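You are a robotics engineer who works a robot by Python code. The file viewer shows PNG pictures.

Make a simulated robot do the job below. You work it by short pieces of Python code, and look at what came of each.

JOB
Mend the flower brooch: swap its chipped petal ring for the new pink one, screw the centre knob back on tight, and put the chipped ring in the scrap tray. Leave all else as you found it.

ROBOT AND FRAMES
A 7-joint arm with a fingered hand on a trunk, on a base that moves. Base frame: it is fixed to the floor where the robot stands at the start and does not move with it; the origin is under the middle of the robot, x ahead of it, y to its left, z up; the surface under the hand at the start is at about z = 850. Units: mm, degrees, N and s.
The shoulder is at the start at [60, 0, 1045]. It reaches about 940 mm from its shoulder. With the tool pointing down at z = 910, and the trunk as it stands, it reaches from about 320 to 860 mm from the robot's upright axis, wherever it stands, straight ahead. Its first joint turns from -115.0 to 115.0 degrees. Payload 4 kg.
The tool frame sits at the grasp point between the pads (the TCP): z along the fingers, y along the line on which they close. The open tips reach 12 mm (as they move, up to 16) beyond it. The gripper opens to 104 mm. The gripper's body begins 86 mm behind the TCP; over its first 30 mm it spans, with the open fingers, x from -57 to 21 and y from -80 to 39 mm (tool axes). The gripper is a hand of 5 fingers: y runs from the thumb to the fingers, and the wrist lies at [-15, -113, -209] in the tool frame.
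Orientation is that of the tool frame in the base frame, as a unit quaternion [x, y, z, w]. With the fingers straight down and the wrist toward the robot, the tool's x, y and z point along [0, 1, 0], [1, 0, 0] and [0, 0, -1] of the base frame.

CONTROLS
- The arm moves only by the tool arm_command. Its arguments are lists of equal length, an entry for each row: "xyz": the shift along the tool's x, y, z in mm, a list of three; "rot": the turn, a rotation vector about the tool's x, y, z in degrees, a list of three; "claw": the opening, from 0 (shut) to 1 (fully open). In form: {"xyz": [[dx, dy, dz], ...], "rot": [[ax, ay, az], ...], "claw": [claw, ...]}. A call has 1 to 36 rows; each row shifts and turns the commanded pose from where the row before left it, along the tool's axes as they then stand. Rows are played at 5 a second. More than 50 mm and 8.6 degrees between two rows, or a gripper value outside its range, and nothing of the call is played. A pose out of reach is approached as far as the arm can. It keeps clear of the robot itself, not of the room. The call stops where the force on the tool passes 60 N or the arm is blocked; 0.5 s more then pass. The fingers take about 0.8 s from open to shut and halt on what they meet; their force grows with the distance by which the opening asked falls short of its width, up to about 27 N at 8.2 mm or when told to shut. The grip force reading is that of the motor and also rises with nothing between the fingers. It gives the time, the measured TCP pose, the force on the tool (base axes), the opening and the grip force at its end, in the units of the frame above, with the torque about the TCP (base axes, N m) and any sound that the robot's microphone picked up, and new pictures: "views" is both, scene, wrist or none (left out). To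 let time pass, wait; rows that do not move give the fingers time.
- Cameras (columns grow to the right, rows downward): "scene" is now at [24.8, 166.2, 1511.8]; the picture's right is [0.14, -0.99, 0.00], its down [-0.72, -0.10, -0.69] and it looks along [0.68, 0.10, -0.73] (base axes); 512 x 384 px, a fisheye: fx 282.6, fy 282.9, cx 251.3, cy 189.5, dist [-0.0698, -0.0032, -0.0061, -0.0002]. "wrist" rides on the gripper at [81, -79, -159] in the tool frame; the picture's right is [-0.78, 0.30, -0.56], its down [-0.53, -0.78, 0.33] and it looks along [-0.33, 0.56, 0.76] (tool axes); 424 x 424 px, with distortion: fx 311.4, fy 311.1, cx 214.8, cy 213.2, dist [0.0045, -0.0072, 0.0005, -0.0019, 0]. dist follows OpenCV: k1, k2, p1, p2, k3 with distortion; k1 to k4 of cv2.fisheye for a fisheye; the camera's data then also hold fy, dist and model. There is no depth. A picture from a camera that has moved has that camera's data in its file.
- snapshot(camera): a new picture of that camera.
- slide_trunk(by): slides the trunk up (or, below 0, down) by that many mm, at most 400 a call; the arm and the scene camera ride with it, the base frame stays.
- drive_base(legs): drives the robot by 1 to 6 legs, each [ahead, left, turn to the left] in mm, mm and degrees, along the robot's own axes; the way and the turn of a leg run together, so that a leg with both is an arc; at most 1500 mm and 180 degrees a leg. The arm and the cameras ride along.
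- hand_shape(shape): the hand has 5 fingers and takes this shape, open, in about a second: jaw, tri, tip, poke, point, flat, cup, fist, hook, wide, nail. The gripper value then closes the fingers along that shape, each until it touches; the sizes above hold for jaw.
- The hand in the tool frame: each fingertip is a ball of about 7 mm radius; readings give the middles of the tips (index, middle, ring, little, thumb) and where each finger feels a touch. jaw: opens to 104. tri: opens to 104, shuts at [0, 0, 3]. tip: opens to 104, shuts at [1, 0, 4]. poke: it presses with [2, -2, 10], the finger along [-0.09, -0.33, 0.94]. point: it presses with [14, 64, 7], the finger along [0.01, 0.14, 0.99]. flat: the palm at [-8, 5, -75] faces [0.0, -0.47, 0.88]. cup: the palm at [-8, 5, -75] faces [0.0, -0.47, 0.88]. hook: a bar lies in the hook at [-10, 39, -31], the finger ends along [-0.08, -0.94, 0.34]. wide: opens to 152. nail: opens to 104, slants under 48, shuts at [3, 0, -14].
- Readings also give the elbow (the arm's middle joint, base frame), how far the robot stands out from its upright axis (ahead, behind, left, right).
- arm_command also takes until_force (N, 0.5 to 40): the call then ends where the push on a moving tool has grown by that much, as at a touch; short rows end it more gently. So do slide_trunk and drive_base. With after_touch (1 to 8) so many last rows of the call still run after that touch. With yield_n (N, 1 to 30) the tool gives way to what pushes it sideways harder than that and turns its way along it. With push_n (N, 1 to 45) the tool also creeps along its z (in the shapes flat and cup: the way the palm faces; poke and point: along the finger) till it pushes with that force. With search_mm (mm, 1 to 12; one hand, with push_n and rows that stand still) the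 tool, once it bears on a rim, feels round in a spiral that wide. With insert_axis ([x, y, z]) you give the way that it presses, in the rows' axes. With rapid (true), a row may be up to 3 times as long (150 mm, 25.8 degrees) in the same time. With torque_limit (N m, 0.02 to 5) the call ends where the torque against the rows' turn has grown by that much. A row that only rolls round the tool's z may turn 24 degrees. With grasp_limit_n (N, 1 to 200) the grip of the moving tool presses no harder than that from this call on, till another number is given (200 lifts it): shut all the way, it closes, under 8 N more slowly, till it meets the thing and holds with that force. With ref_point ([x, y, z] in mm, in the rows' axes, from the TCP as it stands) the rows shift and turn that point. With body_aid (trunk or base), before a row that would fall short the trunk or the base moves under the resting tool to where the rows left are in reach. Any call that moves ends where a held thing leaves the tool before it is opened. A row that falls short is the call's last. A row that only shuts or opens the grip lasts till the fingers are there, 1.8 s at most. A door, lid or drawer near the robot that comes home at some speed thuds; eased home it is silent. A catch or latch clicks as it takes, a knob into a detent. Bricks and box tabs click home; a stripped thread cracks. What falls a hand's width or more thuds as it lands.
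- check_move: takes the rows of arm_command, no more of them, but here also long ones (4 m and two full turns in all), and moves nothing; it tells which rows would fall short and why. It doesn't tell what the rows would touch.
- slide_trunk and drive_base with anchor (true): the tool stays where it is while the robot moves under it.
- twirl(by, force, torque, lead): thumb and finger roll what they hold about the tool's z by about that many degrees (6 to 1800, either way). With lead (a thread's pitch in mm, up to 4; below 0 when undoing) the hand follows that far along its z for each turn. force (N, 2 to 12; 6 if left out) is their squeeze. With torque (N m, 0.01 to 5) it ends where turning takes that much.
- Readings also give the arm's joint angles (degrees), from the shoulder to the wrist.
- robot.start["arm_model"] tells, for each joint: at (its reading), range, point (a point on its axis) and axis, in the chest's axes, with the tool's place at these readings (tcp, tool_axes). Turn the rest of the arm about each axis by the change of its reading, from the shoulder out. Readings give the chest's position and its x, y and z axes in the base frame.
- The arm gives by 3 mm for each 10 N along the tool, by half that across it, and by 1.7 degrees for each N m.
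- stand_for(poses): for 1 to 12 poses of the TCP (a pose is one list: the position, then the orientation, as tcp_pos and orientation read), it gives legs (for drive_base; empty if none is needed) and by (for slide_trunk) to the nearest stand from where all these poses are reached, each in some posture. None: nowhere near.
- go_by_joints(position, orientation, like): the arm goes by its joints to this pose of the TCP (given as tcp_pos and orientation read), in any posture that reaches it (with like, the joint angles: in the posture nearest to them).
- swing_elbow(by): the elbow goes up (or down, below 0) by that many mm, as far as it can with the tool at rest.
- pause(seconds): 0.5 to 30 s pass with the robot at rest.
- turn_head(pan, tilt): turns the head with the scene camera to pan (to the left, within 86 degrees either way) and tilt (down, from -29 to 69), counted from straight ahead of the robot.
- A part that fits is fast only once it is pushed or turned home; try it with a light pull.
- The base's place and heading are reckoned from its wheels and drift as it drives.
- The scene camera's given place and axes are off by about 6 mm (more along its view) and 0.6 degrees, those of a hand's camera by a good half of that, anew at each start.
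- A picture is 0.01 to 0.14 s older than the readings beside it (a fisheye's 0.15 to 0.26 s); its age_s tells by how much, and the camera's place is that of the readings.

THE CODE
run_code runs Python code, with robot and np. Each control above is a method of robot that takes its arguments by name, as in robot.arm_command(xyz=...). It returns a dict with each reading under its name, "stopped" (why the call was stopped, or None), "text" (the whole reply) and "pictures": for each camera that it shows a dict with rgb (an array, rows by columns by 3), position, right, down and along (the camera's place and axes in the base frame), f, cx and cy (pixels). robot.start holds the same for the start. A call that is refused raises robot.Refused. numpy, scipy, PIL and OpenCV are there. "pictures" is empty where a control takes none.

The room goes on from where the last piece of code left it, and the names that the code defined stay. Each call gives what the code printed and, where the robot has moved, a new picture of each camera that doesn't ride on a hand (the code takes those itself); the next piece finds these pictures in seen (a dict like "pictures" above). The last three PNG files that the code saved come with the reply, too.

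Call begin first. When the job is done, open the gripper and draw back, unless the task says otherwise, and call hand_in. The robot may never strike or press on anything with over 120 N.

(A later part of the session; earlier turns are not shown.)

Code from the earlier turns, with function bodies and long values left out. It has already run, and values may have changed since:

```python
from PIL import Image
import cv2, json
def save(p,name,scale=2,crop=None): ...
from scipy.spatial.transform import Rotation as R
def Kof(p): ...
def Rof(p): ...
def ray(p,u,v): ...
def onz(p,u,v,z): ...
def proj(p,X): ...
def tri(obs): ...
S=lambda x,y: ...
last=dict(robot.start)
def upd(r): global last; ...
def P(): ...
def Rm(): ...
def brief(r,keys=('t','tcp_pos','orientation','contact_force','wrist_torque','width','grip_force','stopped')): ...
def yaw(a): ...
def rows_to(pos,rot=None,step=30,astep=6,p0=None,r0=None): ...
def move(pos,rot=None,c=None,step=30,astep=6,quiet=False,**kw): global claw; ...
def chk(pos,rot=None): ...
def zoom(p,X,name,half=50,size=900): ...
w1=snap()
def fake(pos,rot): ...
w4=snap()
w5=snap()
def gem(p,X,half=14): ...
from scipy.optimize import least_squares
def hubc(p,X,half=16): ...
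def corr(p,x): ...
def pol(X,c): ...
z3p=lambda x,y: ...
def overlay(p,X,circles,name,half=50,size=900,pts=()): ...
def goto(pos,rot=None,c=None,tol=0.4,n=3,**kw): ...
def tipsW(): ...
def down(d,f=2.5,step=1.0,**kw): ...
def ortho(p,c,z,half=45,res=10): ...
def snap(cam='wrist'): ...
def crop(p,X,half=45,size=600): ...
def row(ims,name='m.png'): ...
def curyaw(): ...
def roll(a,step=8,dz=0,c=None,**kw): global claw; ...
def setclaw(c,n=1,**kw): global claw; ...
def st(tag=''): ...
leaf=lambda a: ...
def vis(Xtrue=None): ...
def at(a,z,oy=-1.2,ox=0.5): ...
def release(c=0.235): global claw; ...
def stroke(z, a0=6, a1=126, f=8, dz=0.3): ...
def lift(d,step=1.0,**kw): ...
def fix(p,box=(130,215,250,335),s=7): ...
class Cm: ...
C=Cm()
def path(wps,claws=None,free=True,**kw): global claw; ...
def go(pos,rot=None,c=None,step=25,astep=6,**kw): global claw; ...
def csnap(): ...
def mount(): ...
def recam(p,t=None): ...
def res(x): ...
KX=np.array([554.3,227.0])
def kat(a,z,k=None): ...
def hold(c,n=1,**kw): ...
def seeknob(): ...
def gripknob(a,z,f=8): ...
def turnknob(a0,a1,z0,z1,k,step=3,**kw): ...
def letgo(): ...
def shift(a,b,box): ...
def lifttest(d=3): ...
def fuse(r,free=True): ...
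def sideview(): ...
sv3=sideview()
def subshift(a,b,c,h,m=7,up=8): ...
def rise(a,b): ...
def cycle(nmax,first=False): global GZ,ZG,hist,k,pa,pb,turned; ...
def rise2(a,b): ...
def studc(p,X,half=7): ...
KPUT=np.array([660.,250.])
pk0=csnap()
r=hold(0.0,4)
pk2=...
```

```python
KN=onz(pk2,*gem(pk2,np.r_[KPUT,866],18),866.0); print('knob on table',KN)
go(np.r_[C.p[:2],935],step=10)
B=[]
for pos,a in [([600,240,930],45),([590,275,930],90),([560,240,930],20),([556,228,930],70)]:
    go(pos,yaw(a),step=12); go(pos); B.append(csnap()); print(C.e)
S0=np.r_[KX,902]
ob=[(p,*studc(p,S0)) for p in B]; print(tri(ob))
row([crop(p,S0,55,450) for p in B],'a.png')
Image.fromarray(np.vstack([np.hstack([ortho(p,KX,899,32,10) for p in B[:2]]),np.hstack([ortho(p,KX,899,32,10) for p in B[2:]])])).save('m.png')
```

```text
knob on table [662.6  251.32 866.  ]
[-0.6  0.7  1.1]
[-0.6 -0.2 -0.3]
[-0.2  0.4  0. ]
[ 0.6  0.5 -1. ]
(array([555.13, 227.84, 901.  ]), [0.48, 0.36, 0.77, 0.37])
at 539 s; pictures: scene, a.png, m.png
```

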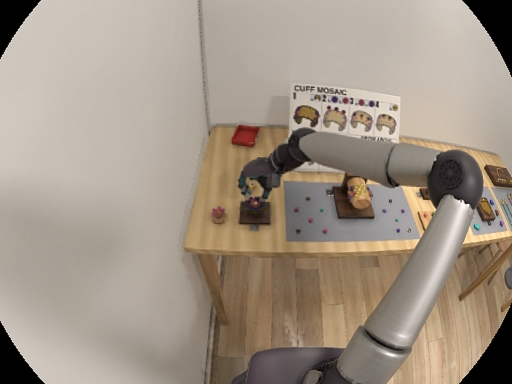

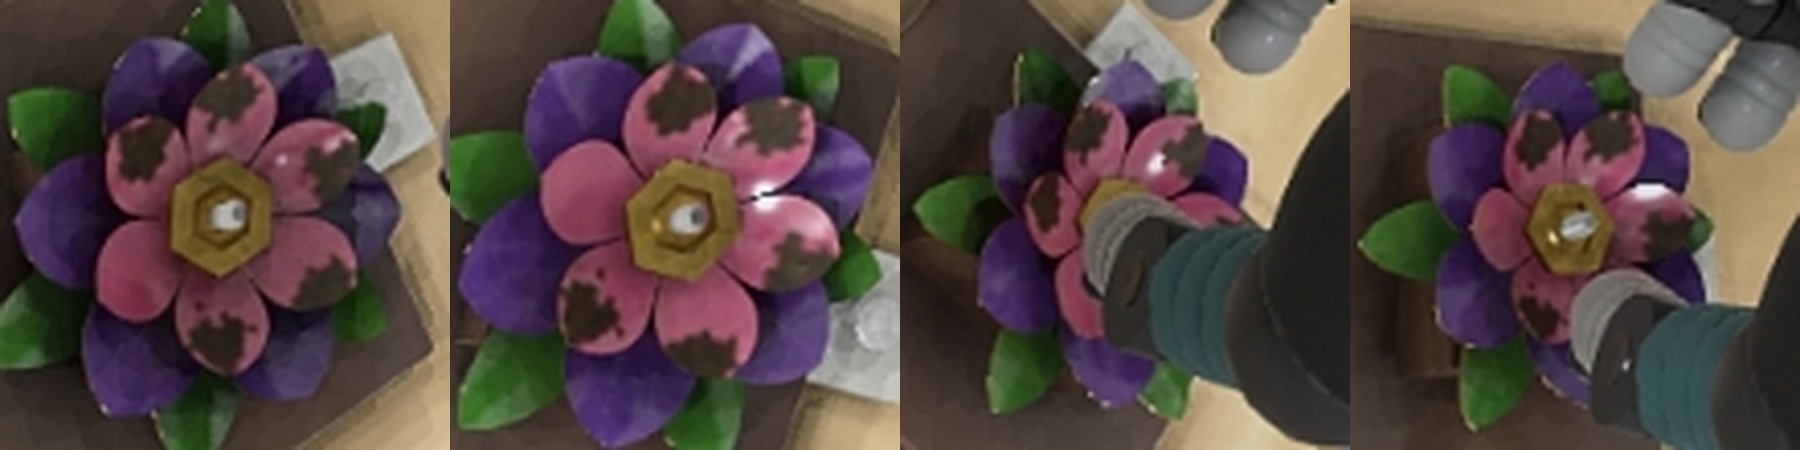

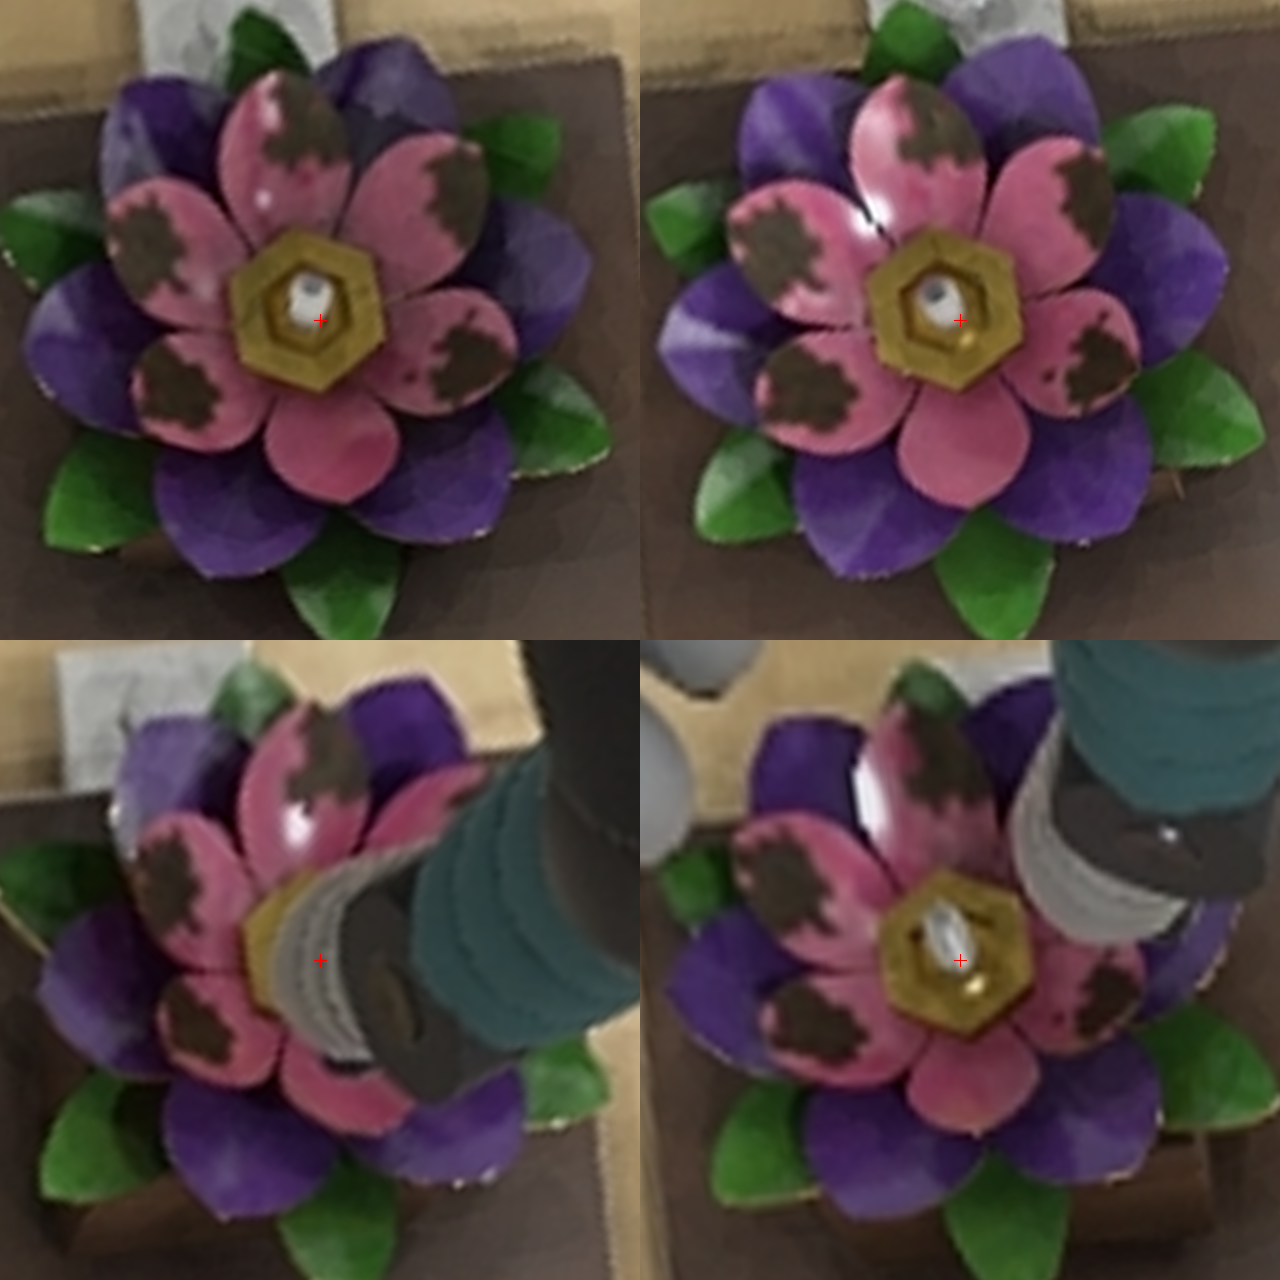

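```python
BX=np.array([555.2,227.9]); AR=69
go(np.r_[BX,950],yaw(AR))
r=upd(robot.hand_shape(shape='tip')); claw=1.0
hold(0.49,1); st()
go(np.r_[BX,935],step=8); go(np.r_[BX,922],step=4); st()
p=csnap()
def tipsC(): return C.p+C.r.apply(np.array(last['fingertips']))
o=ortho(p,BX,899,40,10); Image.fromarray(o).save('m.png')
print('hub',onz(p,*hubc(p,np.r_[BX,899],14),899))
row([fix(p,(120,200,260,340),6)],'a.png')
```

```text
t 541.8 p [555.7 228.1 951.1] yaw 68.8 F [-0.3, 0.7, -0.4] T [0.02, -0.01, 0.02] w 49.5 g 0.0 tips [0.1, 32.1, 3.5] [-0.7, -32.5, 2.4] touch []  
 t 543.9 p [554.9 228.6 921.9] yaw 68.9 F [-0.2, 1.0, 0.6] T [-0.02, 0.0, 0.01] w 49.6 g 0.1 tips [0.1, 32.1, 3.5] [-0.7, -32.5, 2.4] touch []  
hub [555.33 228.18 899.  ]
at 544 s; pictures: scene, m.png, a.png
```

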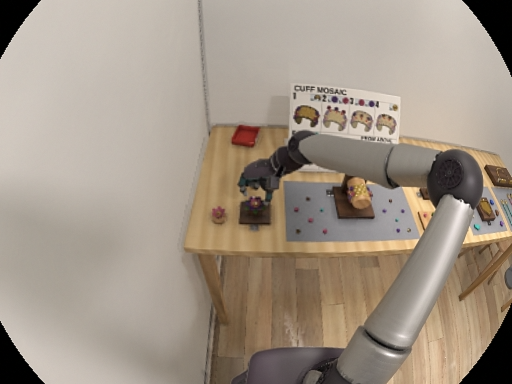

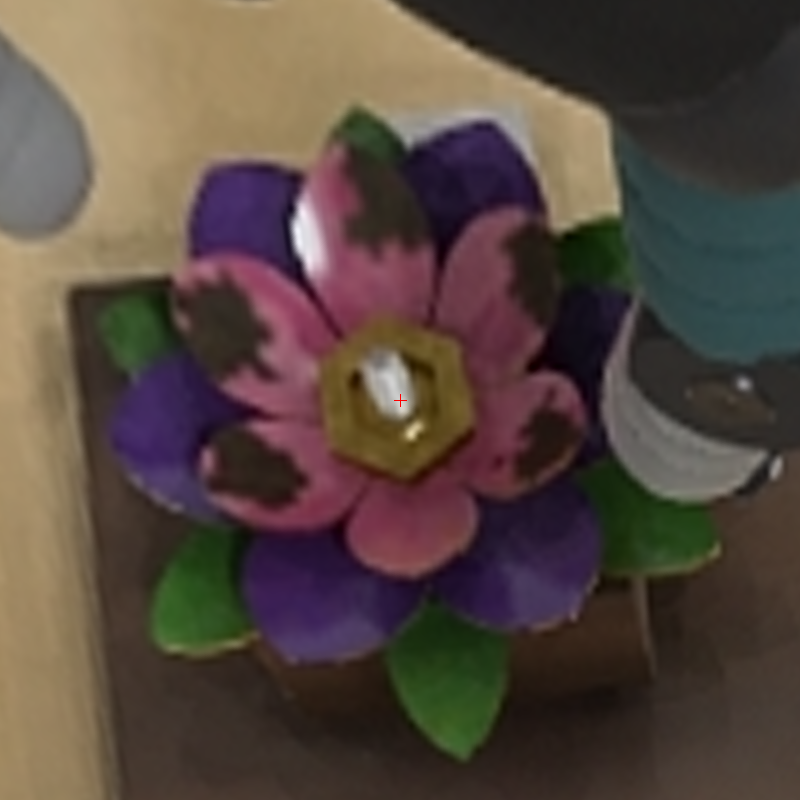

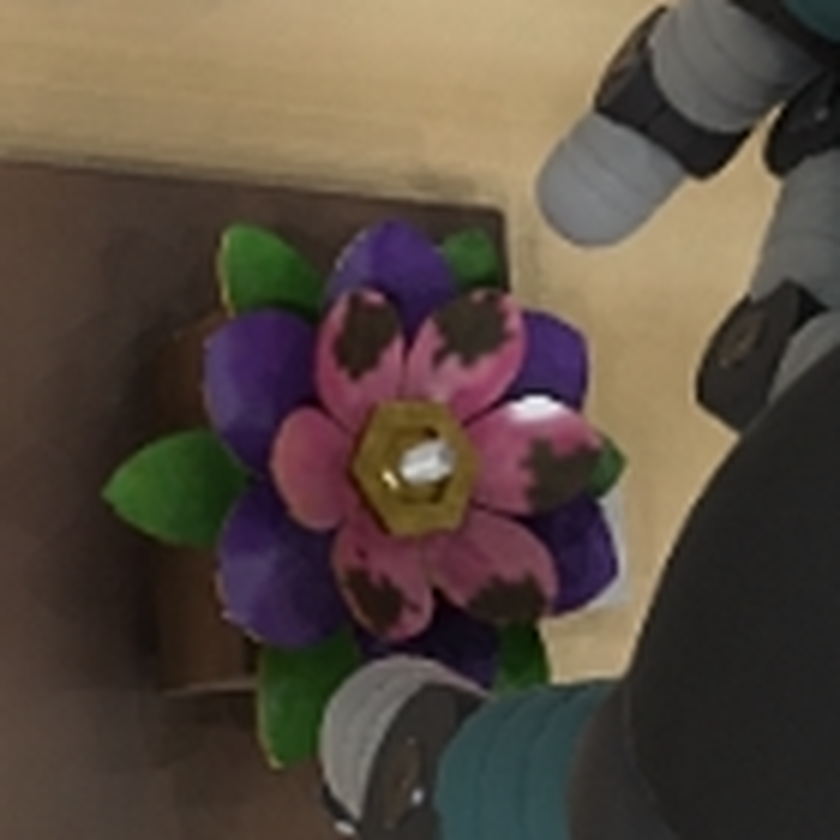

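```python
BX=np.array([555.3,228.1])
r=go(np.r_[BX,909],step=1,until_force=2.5); st('low'); pa=csnap()
print('hub',onz(pa,*hubc(pa,np.r_[BX,899],14),899))
if not r['stopped']:
    path([(C.p,C.r)]*6,[0.46,0.43,0.40,0.37,0.34,0.34],free=False,grasp_limit_n=4); st('shut')
pb=csnap()
row([fix(q,(125,205,265,345),6) for q in (pa,pb)])
```

```text
low t 546.8 p [555.1 228.  908.9] yaw 68.8 F [-0.1, 0.3, -0.1] T [0.0, 0.02, 0.02] w 49.6 g 0.1 tips [0.1, 32.1, 3.5] [-0.7, -32.5, 2.4] touch []  
hub [554.74 227.41 899.  ]
shut t 548.4 p [555.2 228.1 909. ] yaw 68.8 F [-0.2, 0.4, -0.2] T [0.0, 0.0, 0.0] w 39.2 g 4.3 tips [1.2, 26.2, 4.7] [0.4, -27.0, 2.8] touch [[-0.4, 19.9, 4.3], [-0.2, -21.6, 5.2]]
at 548 s; pictures: scene, m.png
```

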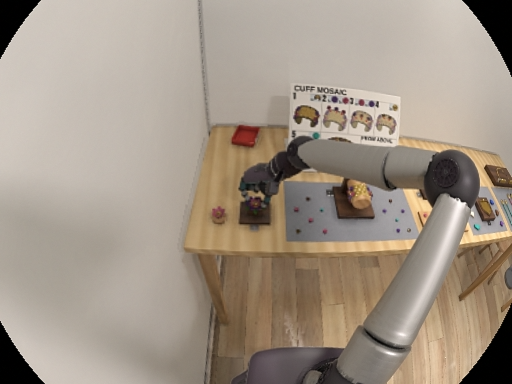

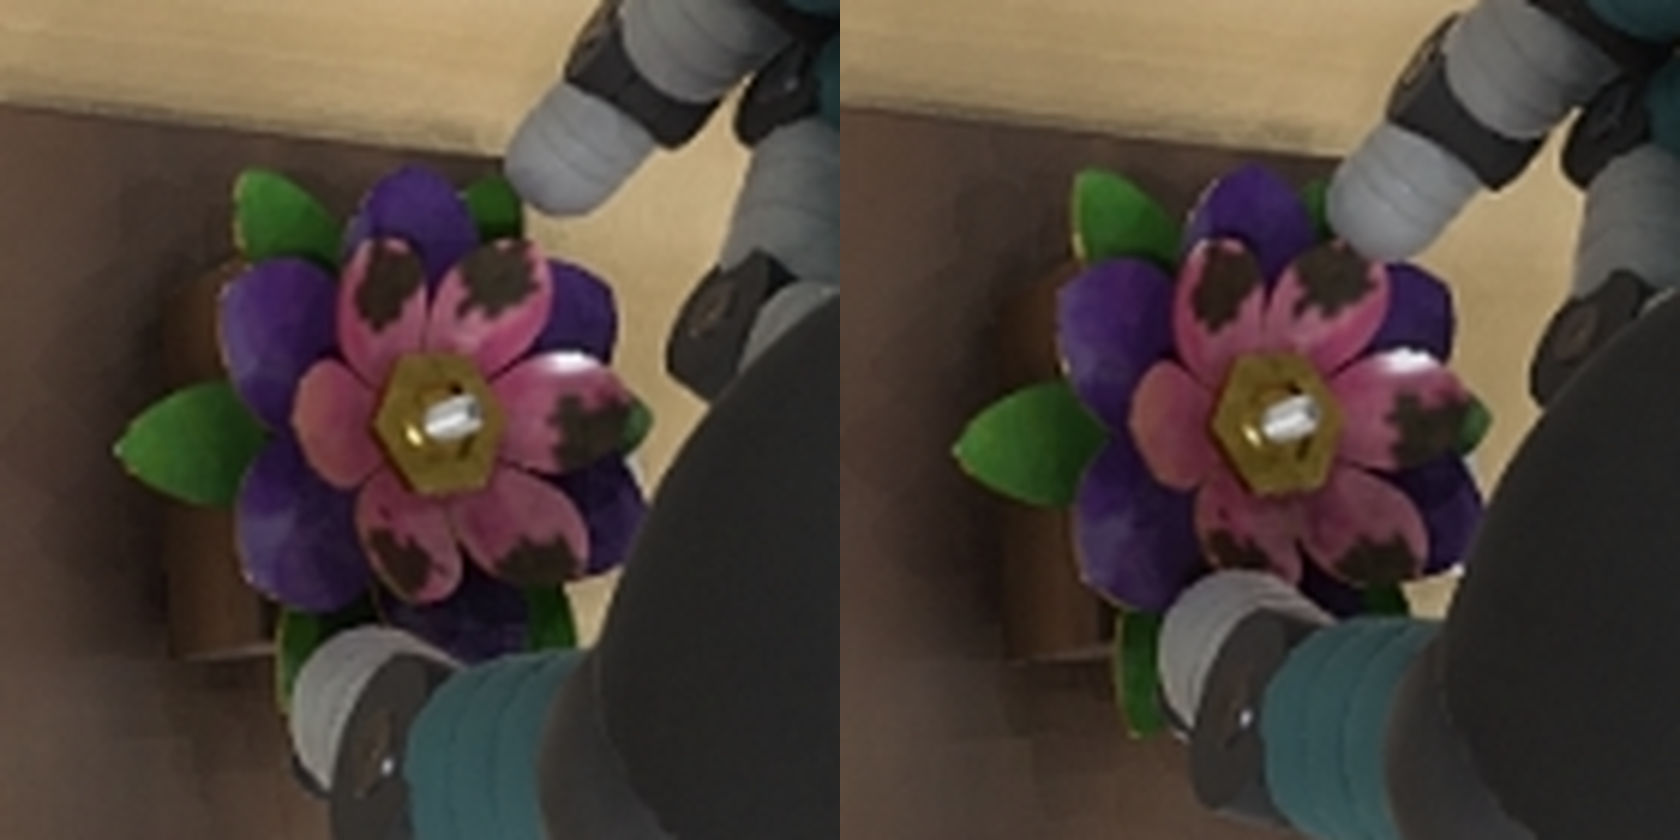

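```python
pseat=pb
ims=[]
for d in (3,4,8):
    go(C.p+[0,0,d],step=0.75,free=False); st(); ims.append(fix(csnap(),(125,205,265,345),4))
row(ims)
```

```text
t 550.1 p [554.  228.7 911.1] yaw 68.8 F [-0.3, 0.5, -0.7] T [0.04, 0.0, -0.02] w 32.2 g 0.0 tips [0.3, 24.9, 3.6] [0.3, -25.6, 2.6] touch [] stopped in row 4: the held thing left the tool; the commanded pose is now the measured one 
 t 551.8 p [553.6 227.6 916.3] yaw 68.8 F [-0.5, 0.2, -0.6] T [-0.01, 0.0, 0.01] w 32.2 g 0.0 tips [0.3, 24.9, 3.6] [-0.3, -25.5, 2.5] touch []  
 t 554.4 p [555.3 227.9 922.9] yaw 68.8 F [0.0, -0.7, -0.1] T [0.02, -0.04, 0.0] w 32.2 g 0.1 tips [0.3, 24.9, 3.6] [-0.3, -25.5, 2.5] touch []
at 554 s; pictures: scene, m.png
```

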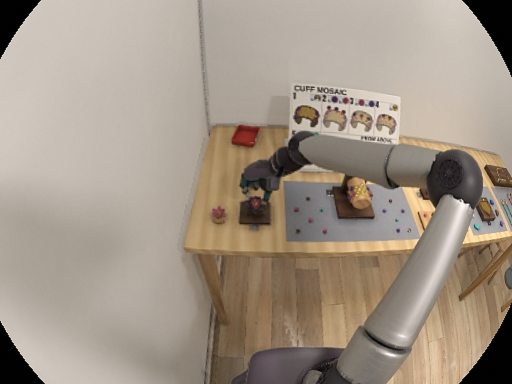

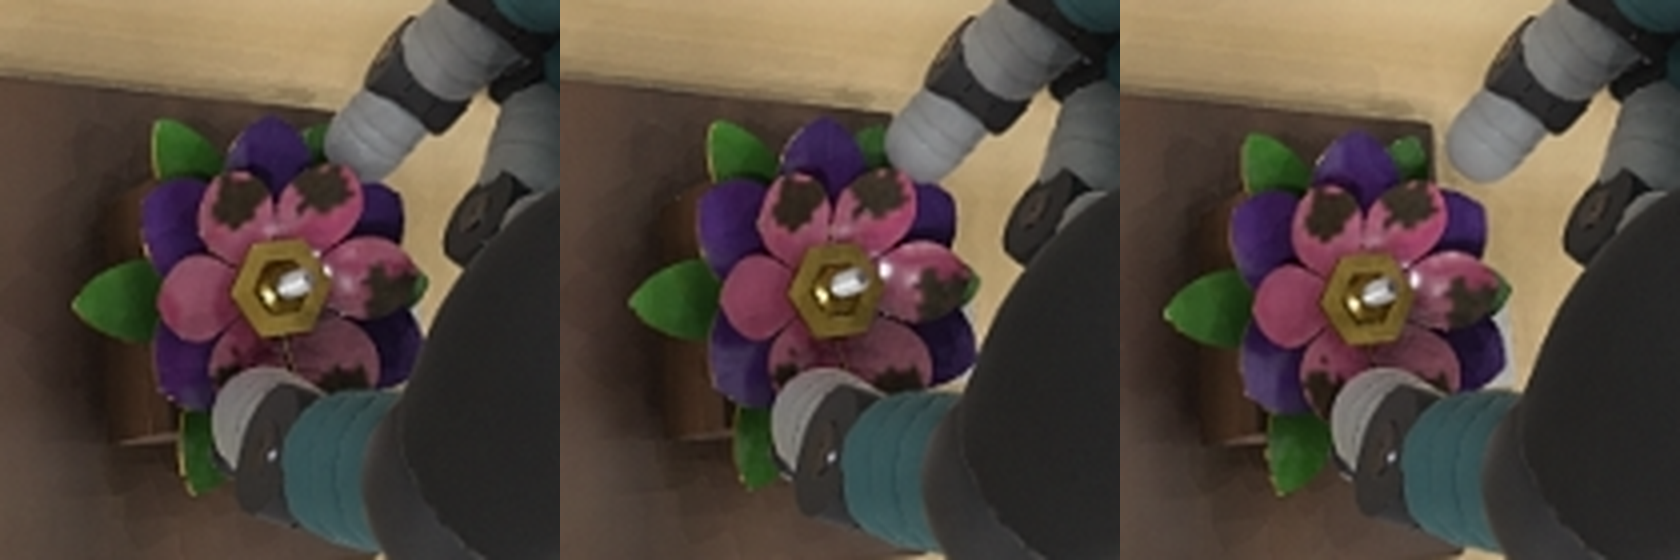

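```python
go(np.r_[BX,935],step=6,c=0.49)
B2=[]
for pos,a in [([556,228,935],69),([600,240,932],45),([590,275,932],90)]:
    go(pos,yaw(a),step=12); go(pos); B2.append(csnap())
sv4=sideview()
row([crop(p,S0,55,600) for p in B2],'a.png')
row([crop(sv3,S0,45,800),crop(sv4,S0,45,800)])
```

```text
[-1.2  1.5 -1.1]
at 569 s; pictures: scene, a.png, m.png
```

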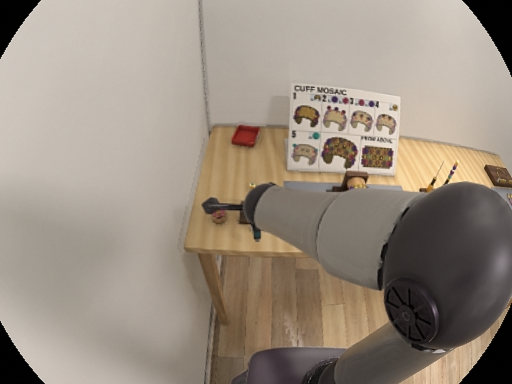

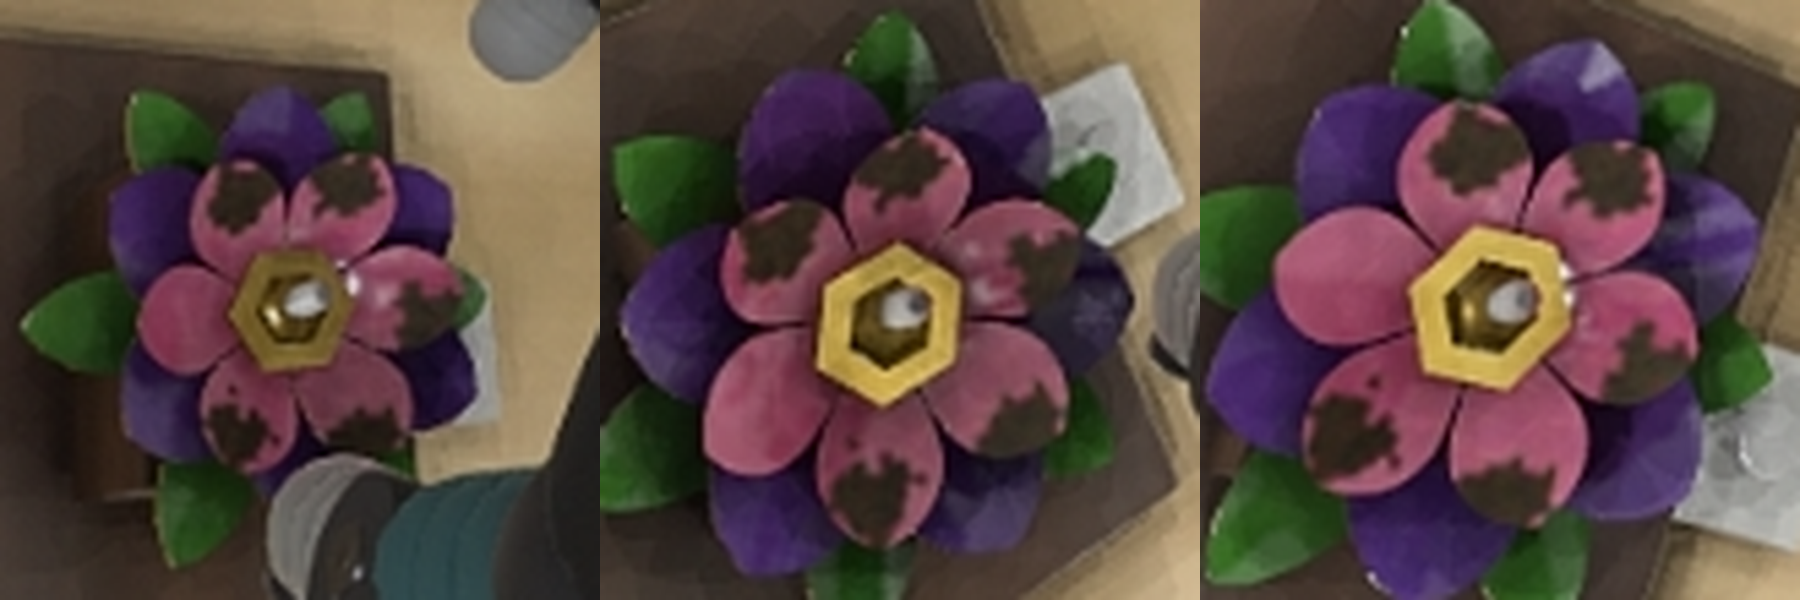

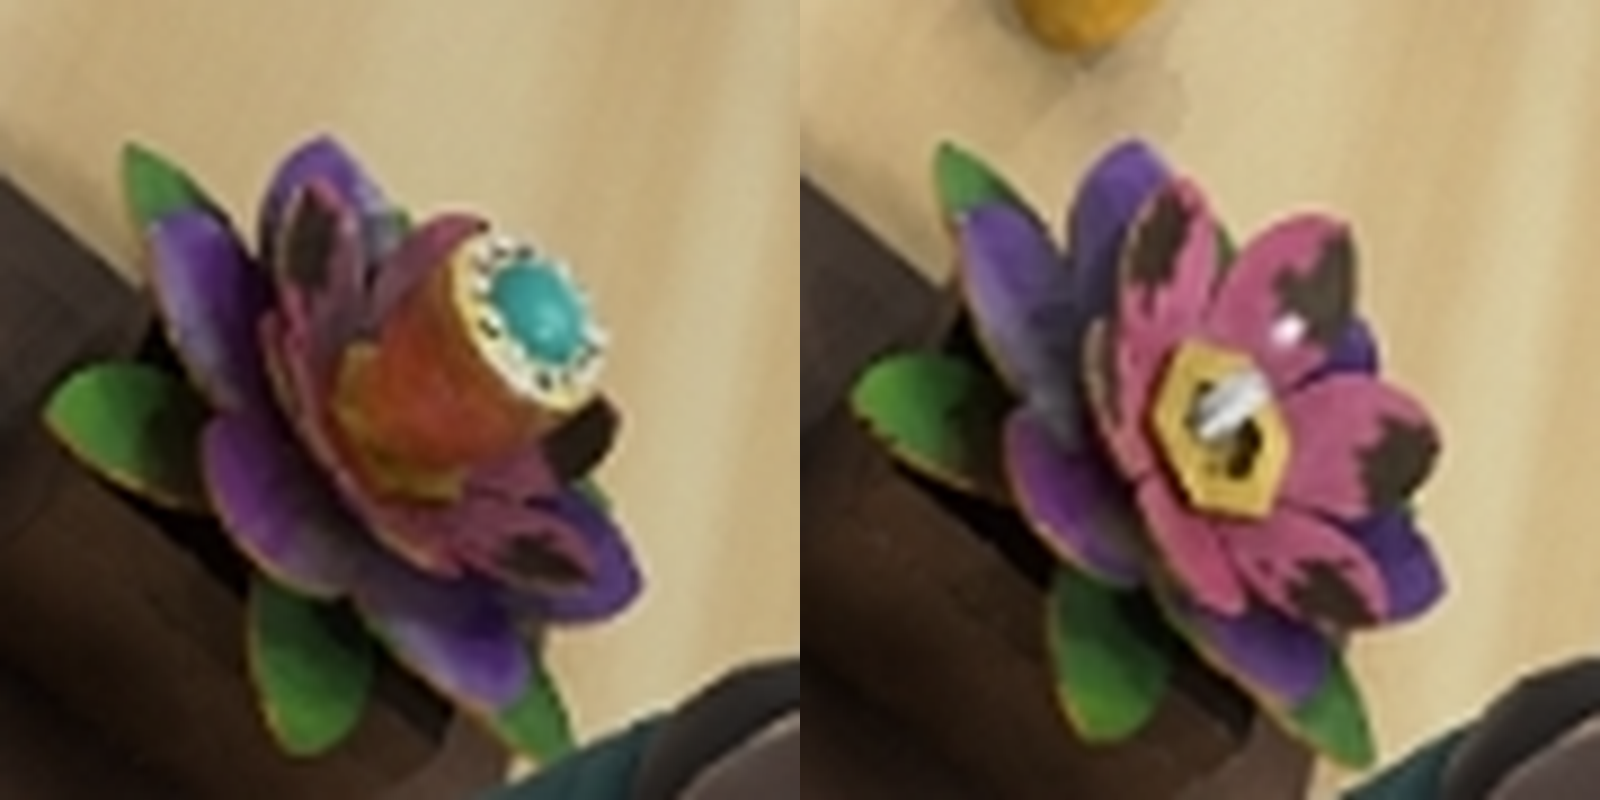

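```python
def cropmap(p,X,half,size):
    u,v=proj(p,X)[0]; u=int(round(u));v=int(round(v)); s=size/(2*half)
    return lambda x,y:(u-half+(x+.5)/s-.5,v-half+(y+.5)/s-.5)
m0,m1,m2=[cropmap(p,S0,55,600) for p in B2]; m4=cropmap(sv4,S0,45,800)
T6=[((378,158),(325,128),(440,147),(385,178)),((470,296),(480,240),(497,365),(545,228)),((405,452),(463,440),(335,527),(640,445)),((240,472),(275,545),(115,465),(585,622)),((138,325),(107,452),(76,268),(440,612)),((220,163),(135,212),(265,100),(297,318))]
for t in T6:
    X,e=tri([(B2[0],*m0(*t[0])),(B2[1],*m1(*t[1])),(B2[2],*m2(*t[2])),(sv4,*m4(*t[3]))]); print(pol(X,BX),X,e)
print(tri([(B2[0],*m0(290,308)),(B2[1],*m1(290,325)),(B2[2],*m2(292,308)),(sv4,*m4(423,428))]))
print('stud top',tri([(B2[0],*m0(320,293)),(B2[1],*m1(315,300)),(B2[2],*m2(325,297)),(sv4,*m4(455,385))]))
```

```text
r 15.3 ang 84.4 z 915.4 [556.79 243.37 915.4 ] [0.18, 0.53, 0.43, 1.02]
r 16.6 ang -2.7 z 913.2 [571.87 227.31 913.24] [0.82, 1.08, 0.95, 0.54]
r 21.9 ang -64.0 z 909.1 [564.92 208.39 909.11] [0.66, 1.11, 0.96, 0.57]
r 24.8 ang -117.2 z 906.5 [543.98 206.04 906.51] [0.73, 0.71, 1.1, 0.79]
r 25.8 ang -162.7 z 907.4 [530.67 220.44 907.36] [0.91, 1.08, 1.47, 2.06]
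r 21.6 ang 141.1 z 911.1 [538.5  241.68 911.08] [1.22, 0.88, 0.95, 1.11]
(array([552.38, 225.68, 903.1 ]), [0.65, 0.46, 1.04, 0.47])
stud top (array([553.96, 227.01, 907.6 ]), [0.5, 0.28, 1.01, 1.07])
at 569 s; pictures: none, as the robot has not moved
```

```python
def tilted(a,t): return yaw(a)*R.from_rotvec([np.radians(t),0,0])
print('index dir',tilted(128,-3).apply([0,28,0]))
RC=np.array([552.9,226.0])
go(np.r_[RC,950],yaw(60),c=0.5,astep=8); go(np.r_[RC,935],tilted(128,-3),astep=8); go(np.r_[RC,928]); go(np.r_[RC,923],step=3); print(C.e)
p=csnap(); 
mm=overlay(p,np.r_[RC,905],[],'z.png',55,pts=[(np.r_[538.5+1.2,241.7+.9,908.5],(0,255,0)),(np.r_[564.9+1.2,208.4+.9,906.5],(0,255,0)),(np.r_[BX,905],(0,0,255))])
```

```text
index dir [-17.21  22.03   1.47]
[ 0.3 -0.1 -0.7]
at 574 s; pictures: scene, z.png
```

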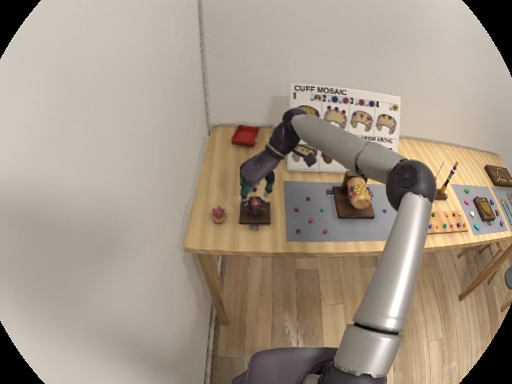

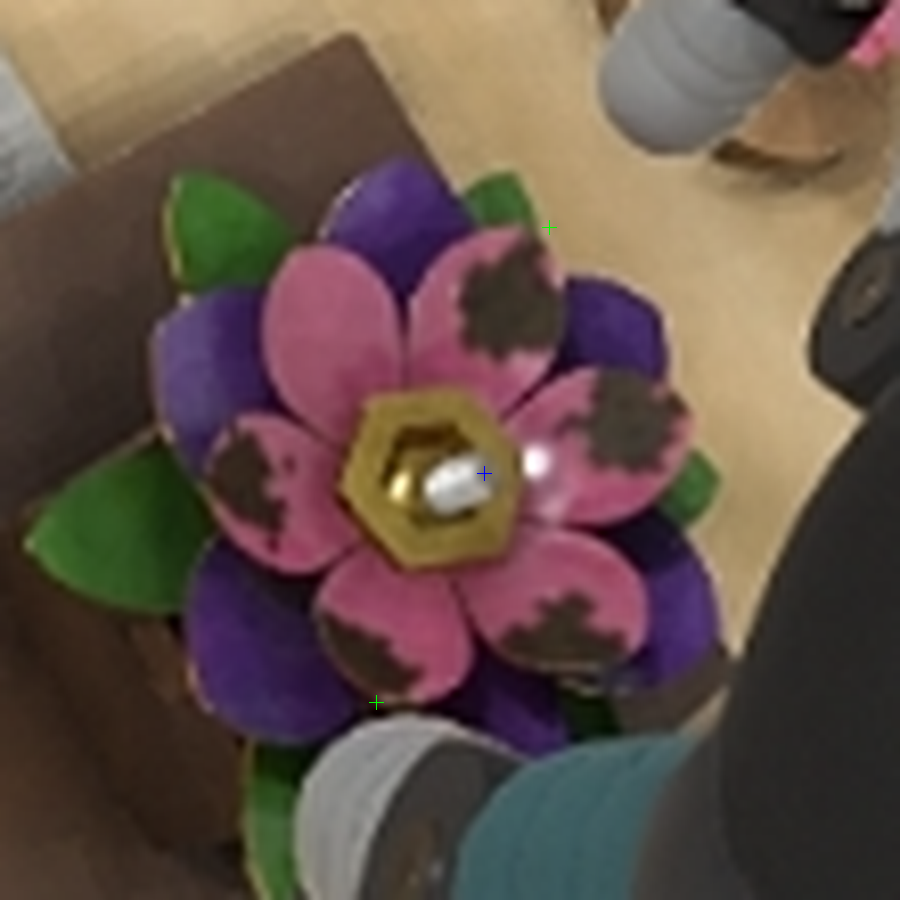

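```python
def ringpts(x,RH=8.5,RT=21.3,HT=7.0):
    Rr=R.from_rotvec(np.radians([x[4],x[5],0]))*R.from_euler('z',x[3],degrees=True)
    a=np.radians(60*np.arange(6))
    return x[:3]+Rr.apply(np.c_[RH*np.cos(a),RH*np.sin(a),np.zeros(6)]), x[:3]+Rr.apply(np.c_[RT*np.cos(a),RT*np.sin(a),np.full(6,HT)])
def fitring(p,hexpx,tippx,x0,zs=1.0):
    def res(x):
        h,t=ringpts(x); o=[]
        for q,M,w in ((hexpx,h,2),(tippx,t,1)):
            pr=proj(p,M)
            for uv in q:
                d=pr-np.array(uv); o+=list(w*d[np.argmin((d**2).sum(1))])
        return o+[(x[2]-x0[2])/zs]
    s=least_squares(res,x0); return s.x,np.abs(s.fun).max()
x,e=fitring(p,[mm(*q) for q in [(370,390),(470,388),(527,475),(503,560),(405,570),(340,483)]],[mm(*q) for q in [(532,232),(698,425),(625,665),(368,688),(205,465),(312,245)]],np.array([553.5,226.5,900.5,9,8,-8]))
print(x,e); print(ringpts(x)[1])
```

```text
[553.9  226.78 900.44   6.52   6.53 -11.41] 1.3622482753442853
[[573.23 228.15 911.71]
 [560.61 245.3  911.14]
 [539.9  243.14 906.68]
 [531.8  223.82 902.8 ]
 [544.42 206.67 903.37]
 [565.13 208.84 907.82]]
at 574 s; pictures: none, as the robot has not moved
```

```python
RC=np.array([552.6,226.0])
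go(np.r_[RC,920],yaw(127),step=3)
r=go(np.r_[RC,909.3],step=1,until_force=2.5); st('low'); pa=csnap()
if not r['stopped']:
    path([(C.p,C.r)]*7,[0.46,0.43,0.40,0.37,0.34,0.2,0.0],free=False,grasp_limit_n=4); st('shut')
    hold(0.0,3); st('shut')
pb=csnap()
row([fix(q,(125,205,265,345),6) for q in (pa,pb)])
```

```text
low t 577.8 p [553.9 227.2 909.5] yaw 127.1 F [-0.5, 0.4, 1.4] T [-0.01, -0.05, -0.04] w 47.9 g 0.1 tips [-0.8, 33.6, 4.9] [0.3, -33.2, 2.3] touch []  
shut t 580.6 p [554.  227.  909.1] yaw 127.1 F [-0.4, 0.9, -0.5] T [0.03, 0.01, 0.01] w 27.8 g 3.3 tips [-0.6, 22.1, 3.6] [0.7, -18.7, 3.6] touch [[0.8, 23.3, 10.8], [1.0, -21.4, 10.9]]  
shut t 581.3 p [554.  227.  909.1] yaw 127.1 F [0.6, -0.9, -0.8] T [0.04, -0.01, -0.03] w 27.8 g 3.5 tips [-0.6, 22.1, 3.6] [0.7, -18.7, 3.6] touch [[0.8, 24.6, 11.3], [1.7, -22.0, 10.3]]
at 581 s; pictures: scene, m.png
```

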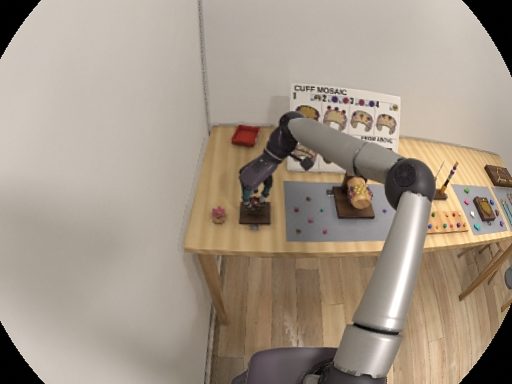

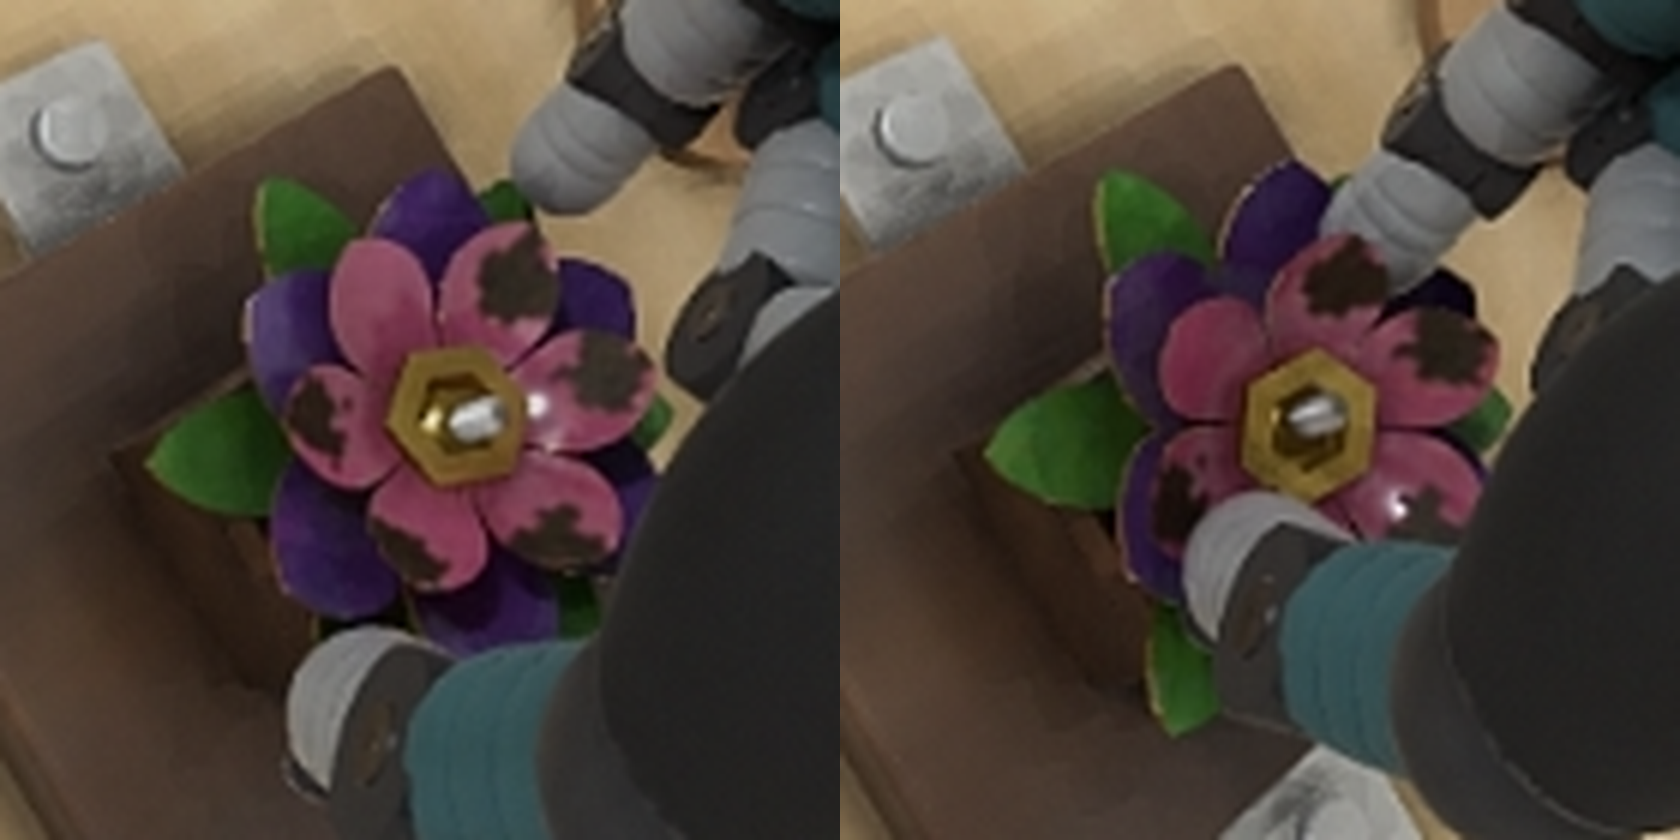

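```python
p=csnap()
mm=overlay(p,np.r_[RC,905],[],'z.png',50)
print(last['fingertips'])
```

```text
[[-0.6, 22.1, 3.6], [-8.1, -3.3, -54.1], [-25.2, -5.9, -62.1], [-37.0, -6.5, -68.6], [0.7, -18.7, 3.6]]
at 581 s; pictures: z.png
```

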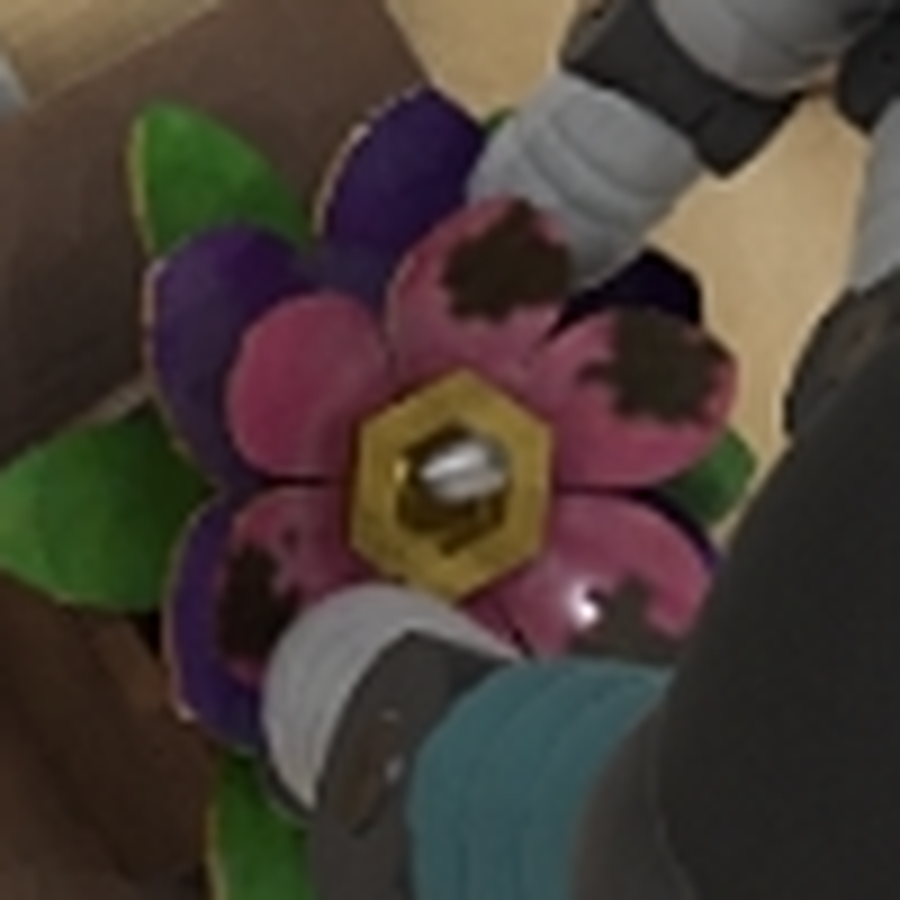

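```python
x,e=fitring(p,[mm(*q) for q in [(463,367),(553,420),(550,540),(453,605),(350,537),(358,425)]],[mm(*q) for q in [(522,198),(735,372),(250,335)]],np.array([553.5,226.5,900.5,33,0,0]))
print(x,e); print(C.r.inv().apply(ringpts(x)[1]-C.p))
ims=[]
for d in (1.5,1.5):
    r=go(C.p+[0,0,d],step=0.5,free=False); st(); ims.append(fix(csnap(),(125,205,265,345),6))
    if r['stopped']: break
row(ims)
```

```text
[554.87 228.44 900.41  34.32  20.18  13.55] 1.8133761985760088
[[-24.05  -3.35   2.48]
 [-14.19  13.95  -5.09]
 [  7.09  14.97  -5.02]
 [ 18.5   -1.31   2.62]
 [  8.65 -18.61  10.19]
 [-12.63 -19.63  10.12]]
 t 582.6 p [554.1 225.6 911.1] yaw 127.1 F [-0.8, -0.3, -0.2] T [0.0, -0.01, 0.0] w 27.7 g 2.9 tips [0.0, 20.8, 3.9] [-0.1, -19.2, 1.8] touch [[1.2, 22.2, 11.7], [1.6, -21.9, 10.0]]  
 t 583.4 p [552.6 225.8 911.8] yaw 127.1 F [0.1, -0.2, -0.8] T [-0.02, -0.03, -0.01] w 27.8 g 2.6 tips [0.0, 20.8, 3.9] [-0.1, -19.2, 1.8] touch [[1.3, 22.6, 10.9], [1.8, -22.7, 9.8]]
at 583 s; pictures: scene, m.png
```

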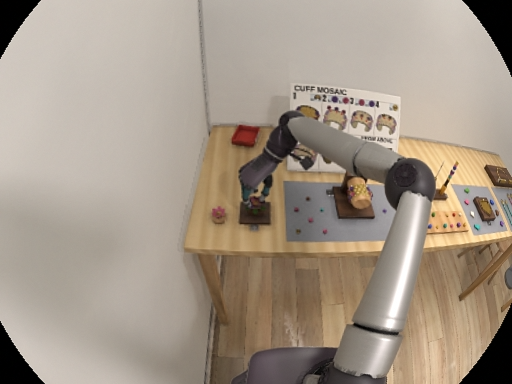

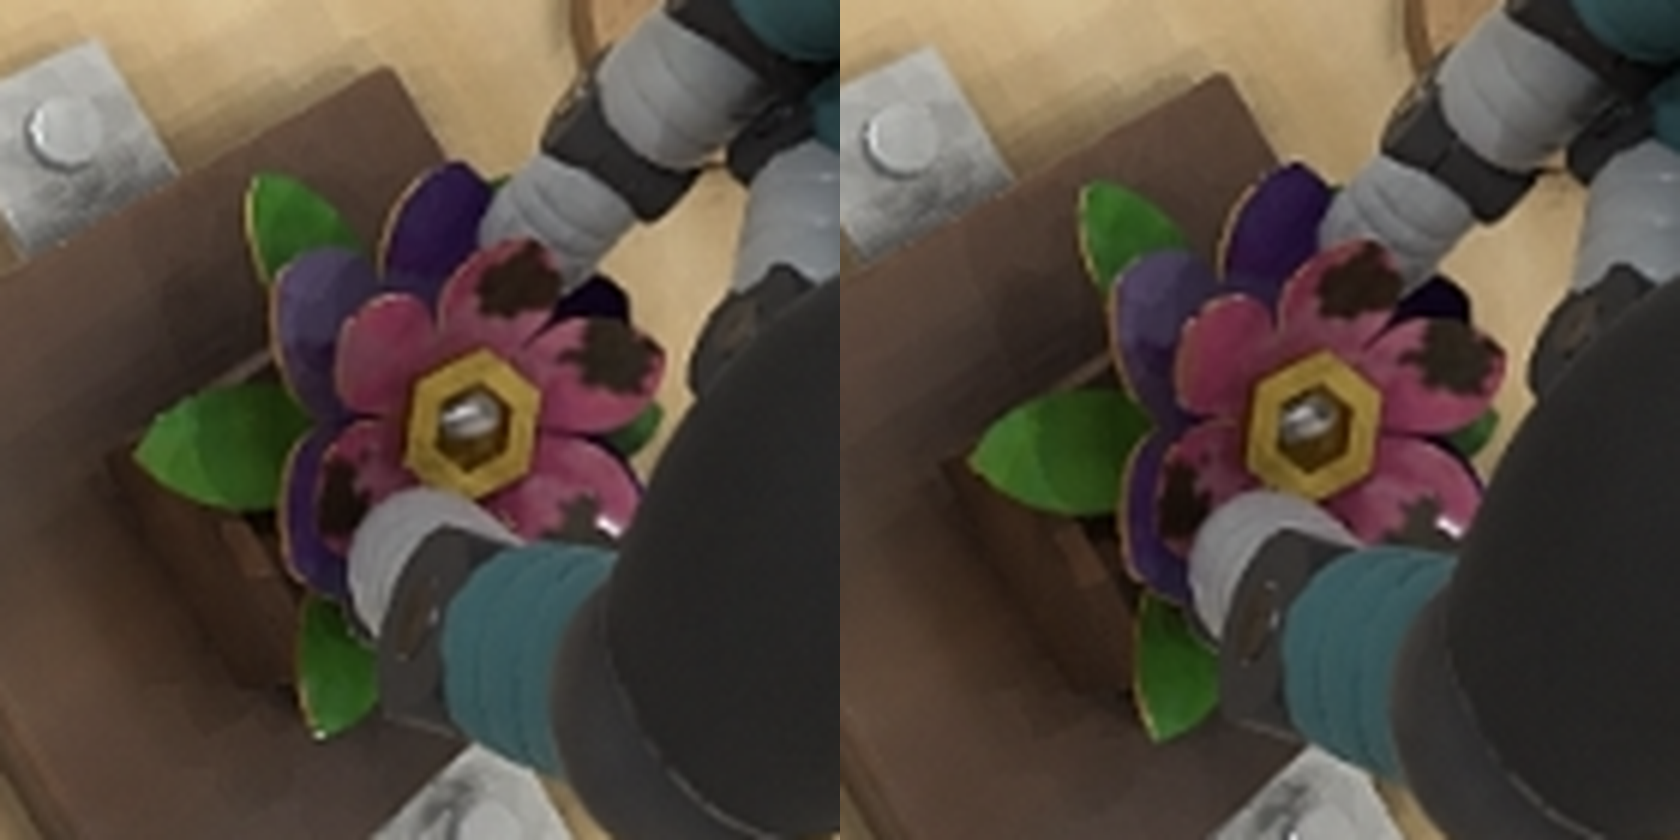

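```python
go(C.p-[0,0,3.0],step=0.5,free=False); st(); pa=csnap()
path([(C.p,C.r)]*10,list(np.linspace(0.27,0.5,10)),free=False); st(); pb=csnap()
go(C.p+[0,0,20],step=2); pc=csnap()
row([fix(q,(125,205,265,345),4) for q in (pa,pb,pc)])
```

```text
t 584.7 p [551.6 226.8 910.1] yaw 127.1 F [1.5, 1.2, 0.8] T [0.02, -0.04, 0.0] w 27.8 g 2.9 tips [0.0, 20.8, 3.9] [-1.2, -18.6, 1.7] touch [[1.0, 23.8, 10.9], [0.5, -22.2, 10.3]]  
 t 587.9 p [553.2 225.7 908.8] yaw 127.1 F [0.4, -0.5, 0.1] T [0.02, 0.02, -0.02] w 51.2 g 0.0 tips [0.7, 32.3, 4.6] [-0.1, -33.9, 2.9] touch []
at 590 s; pictures: scene, m.png
```

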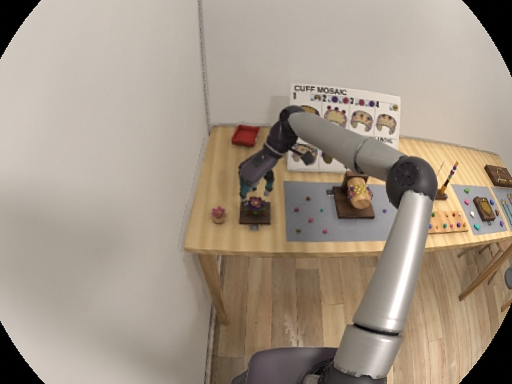

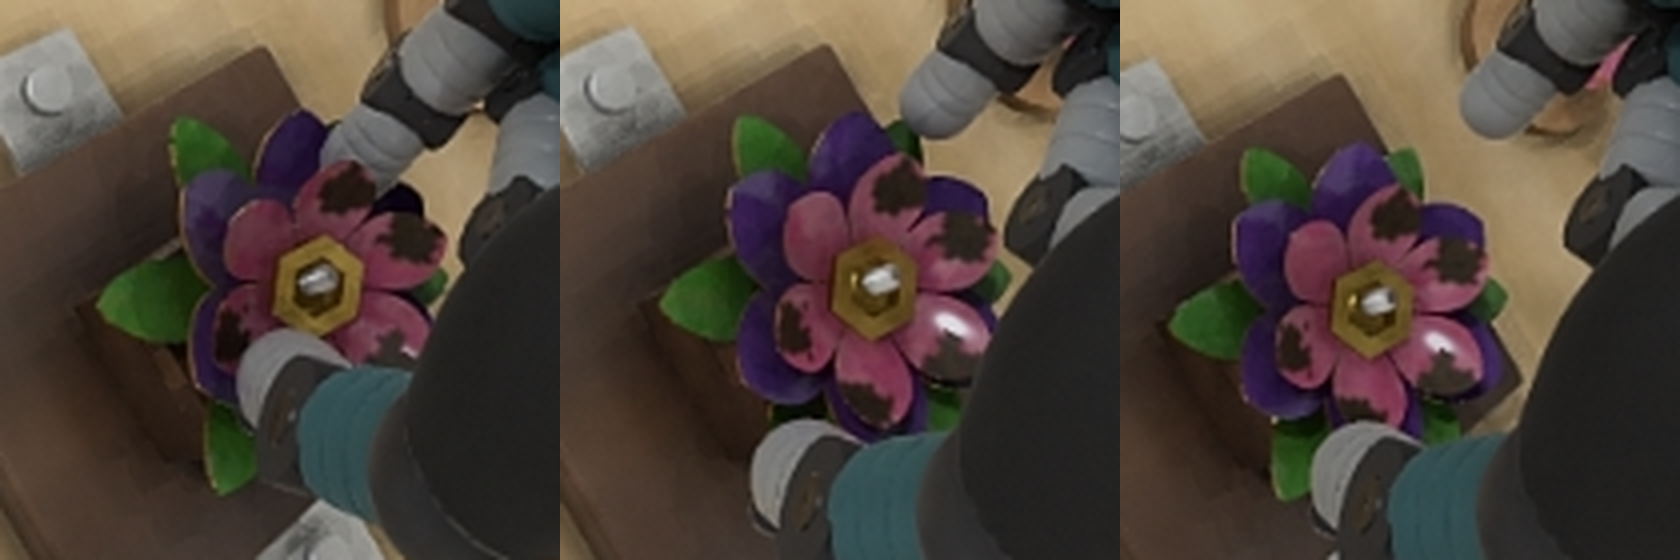

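```python
B3=[]
for pos,a in [([556,228,932],127),([556,228,932],69),([600,240,932],45)]:
    go(pos,yaw(a),step=12); go(pos); B3.append(csnap())
sv5=sideview()
row([crop(p,S0,55,600) for p in B3],'a.png')
row([crop(sv4,S0,45,800),crop(sv5,S0,45,800)])
```

```text
[-0.4 -0.1  1.5]
at 603 s; pictures: scene, a.png, m.png
```

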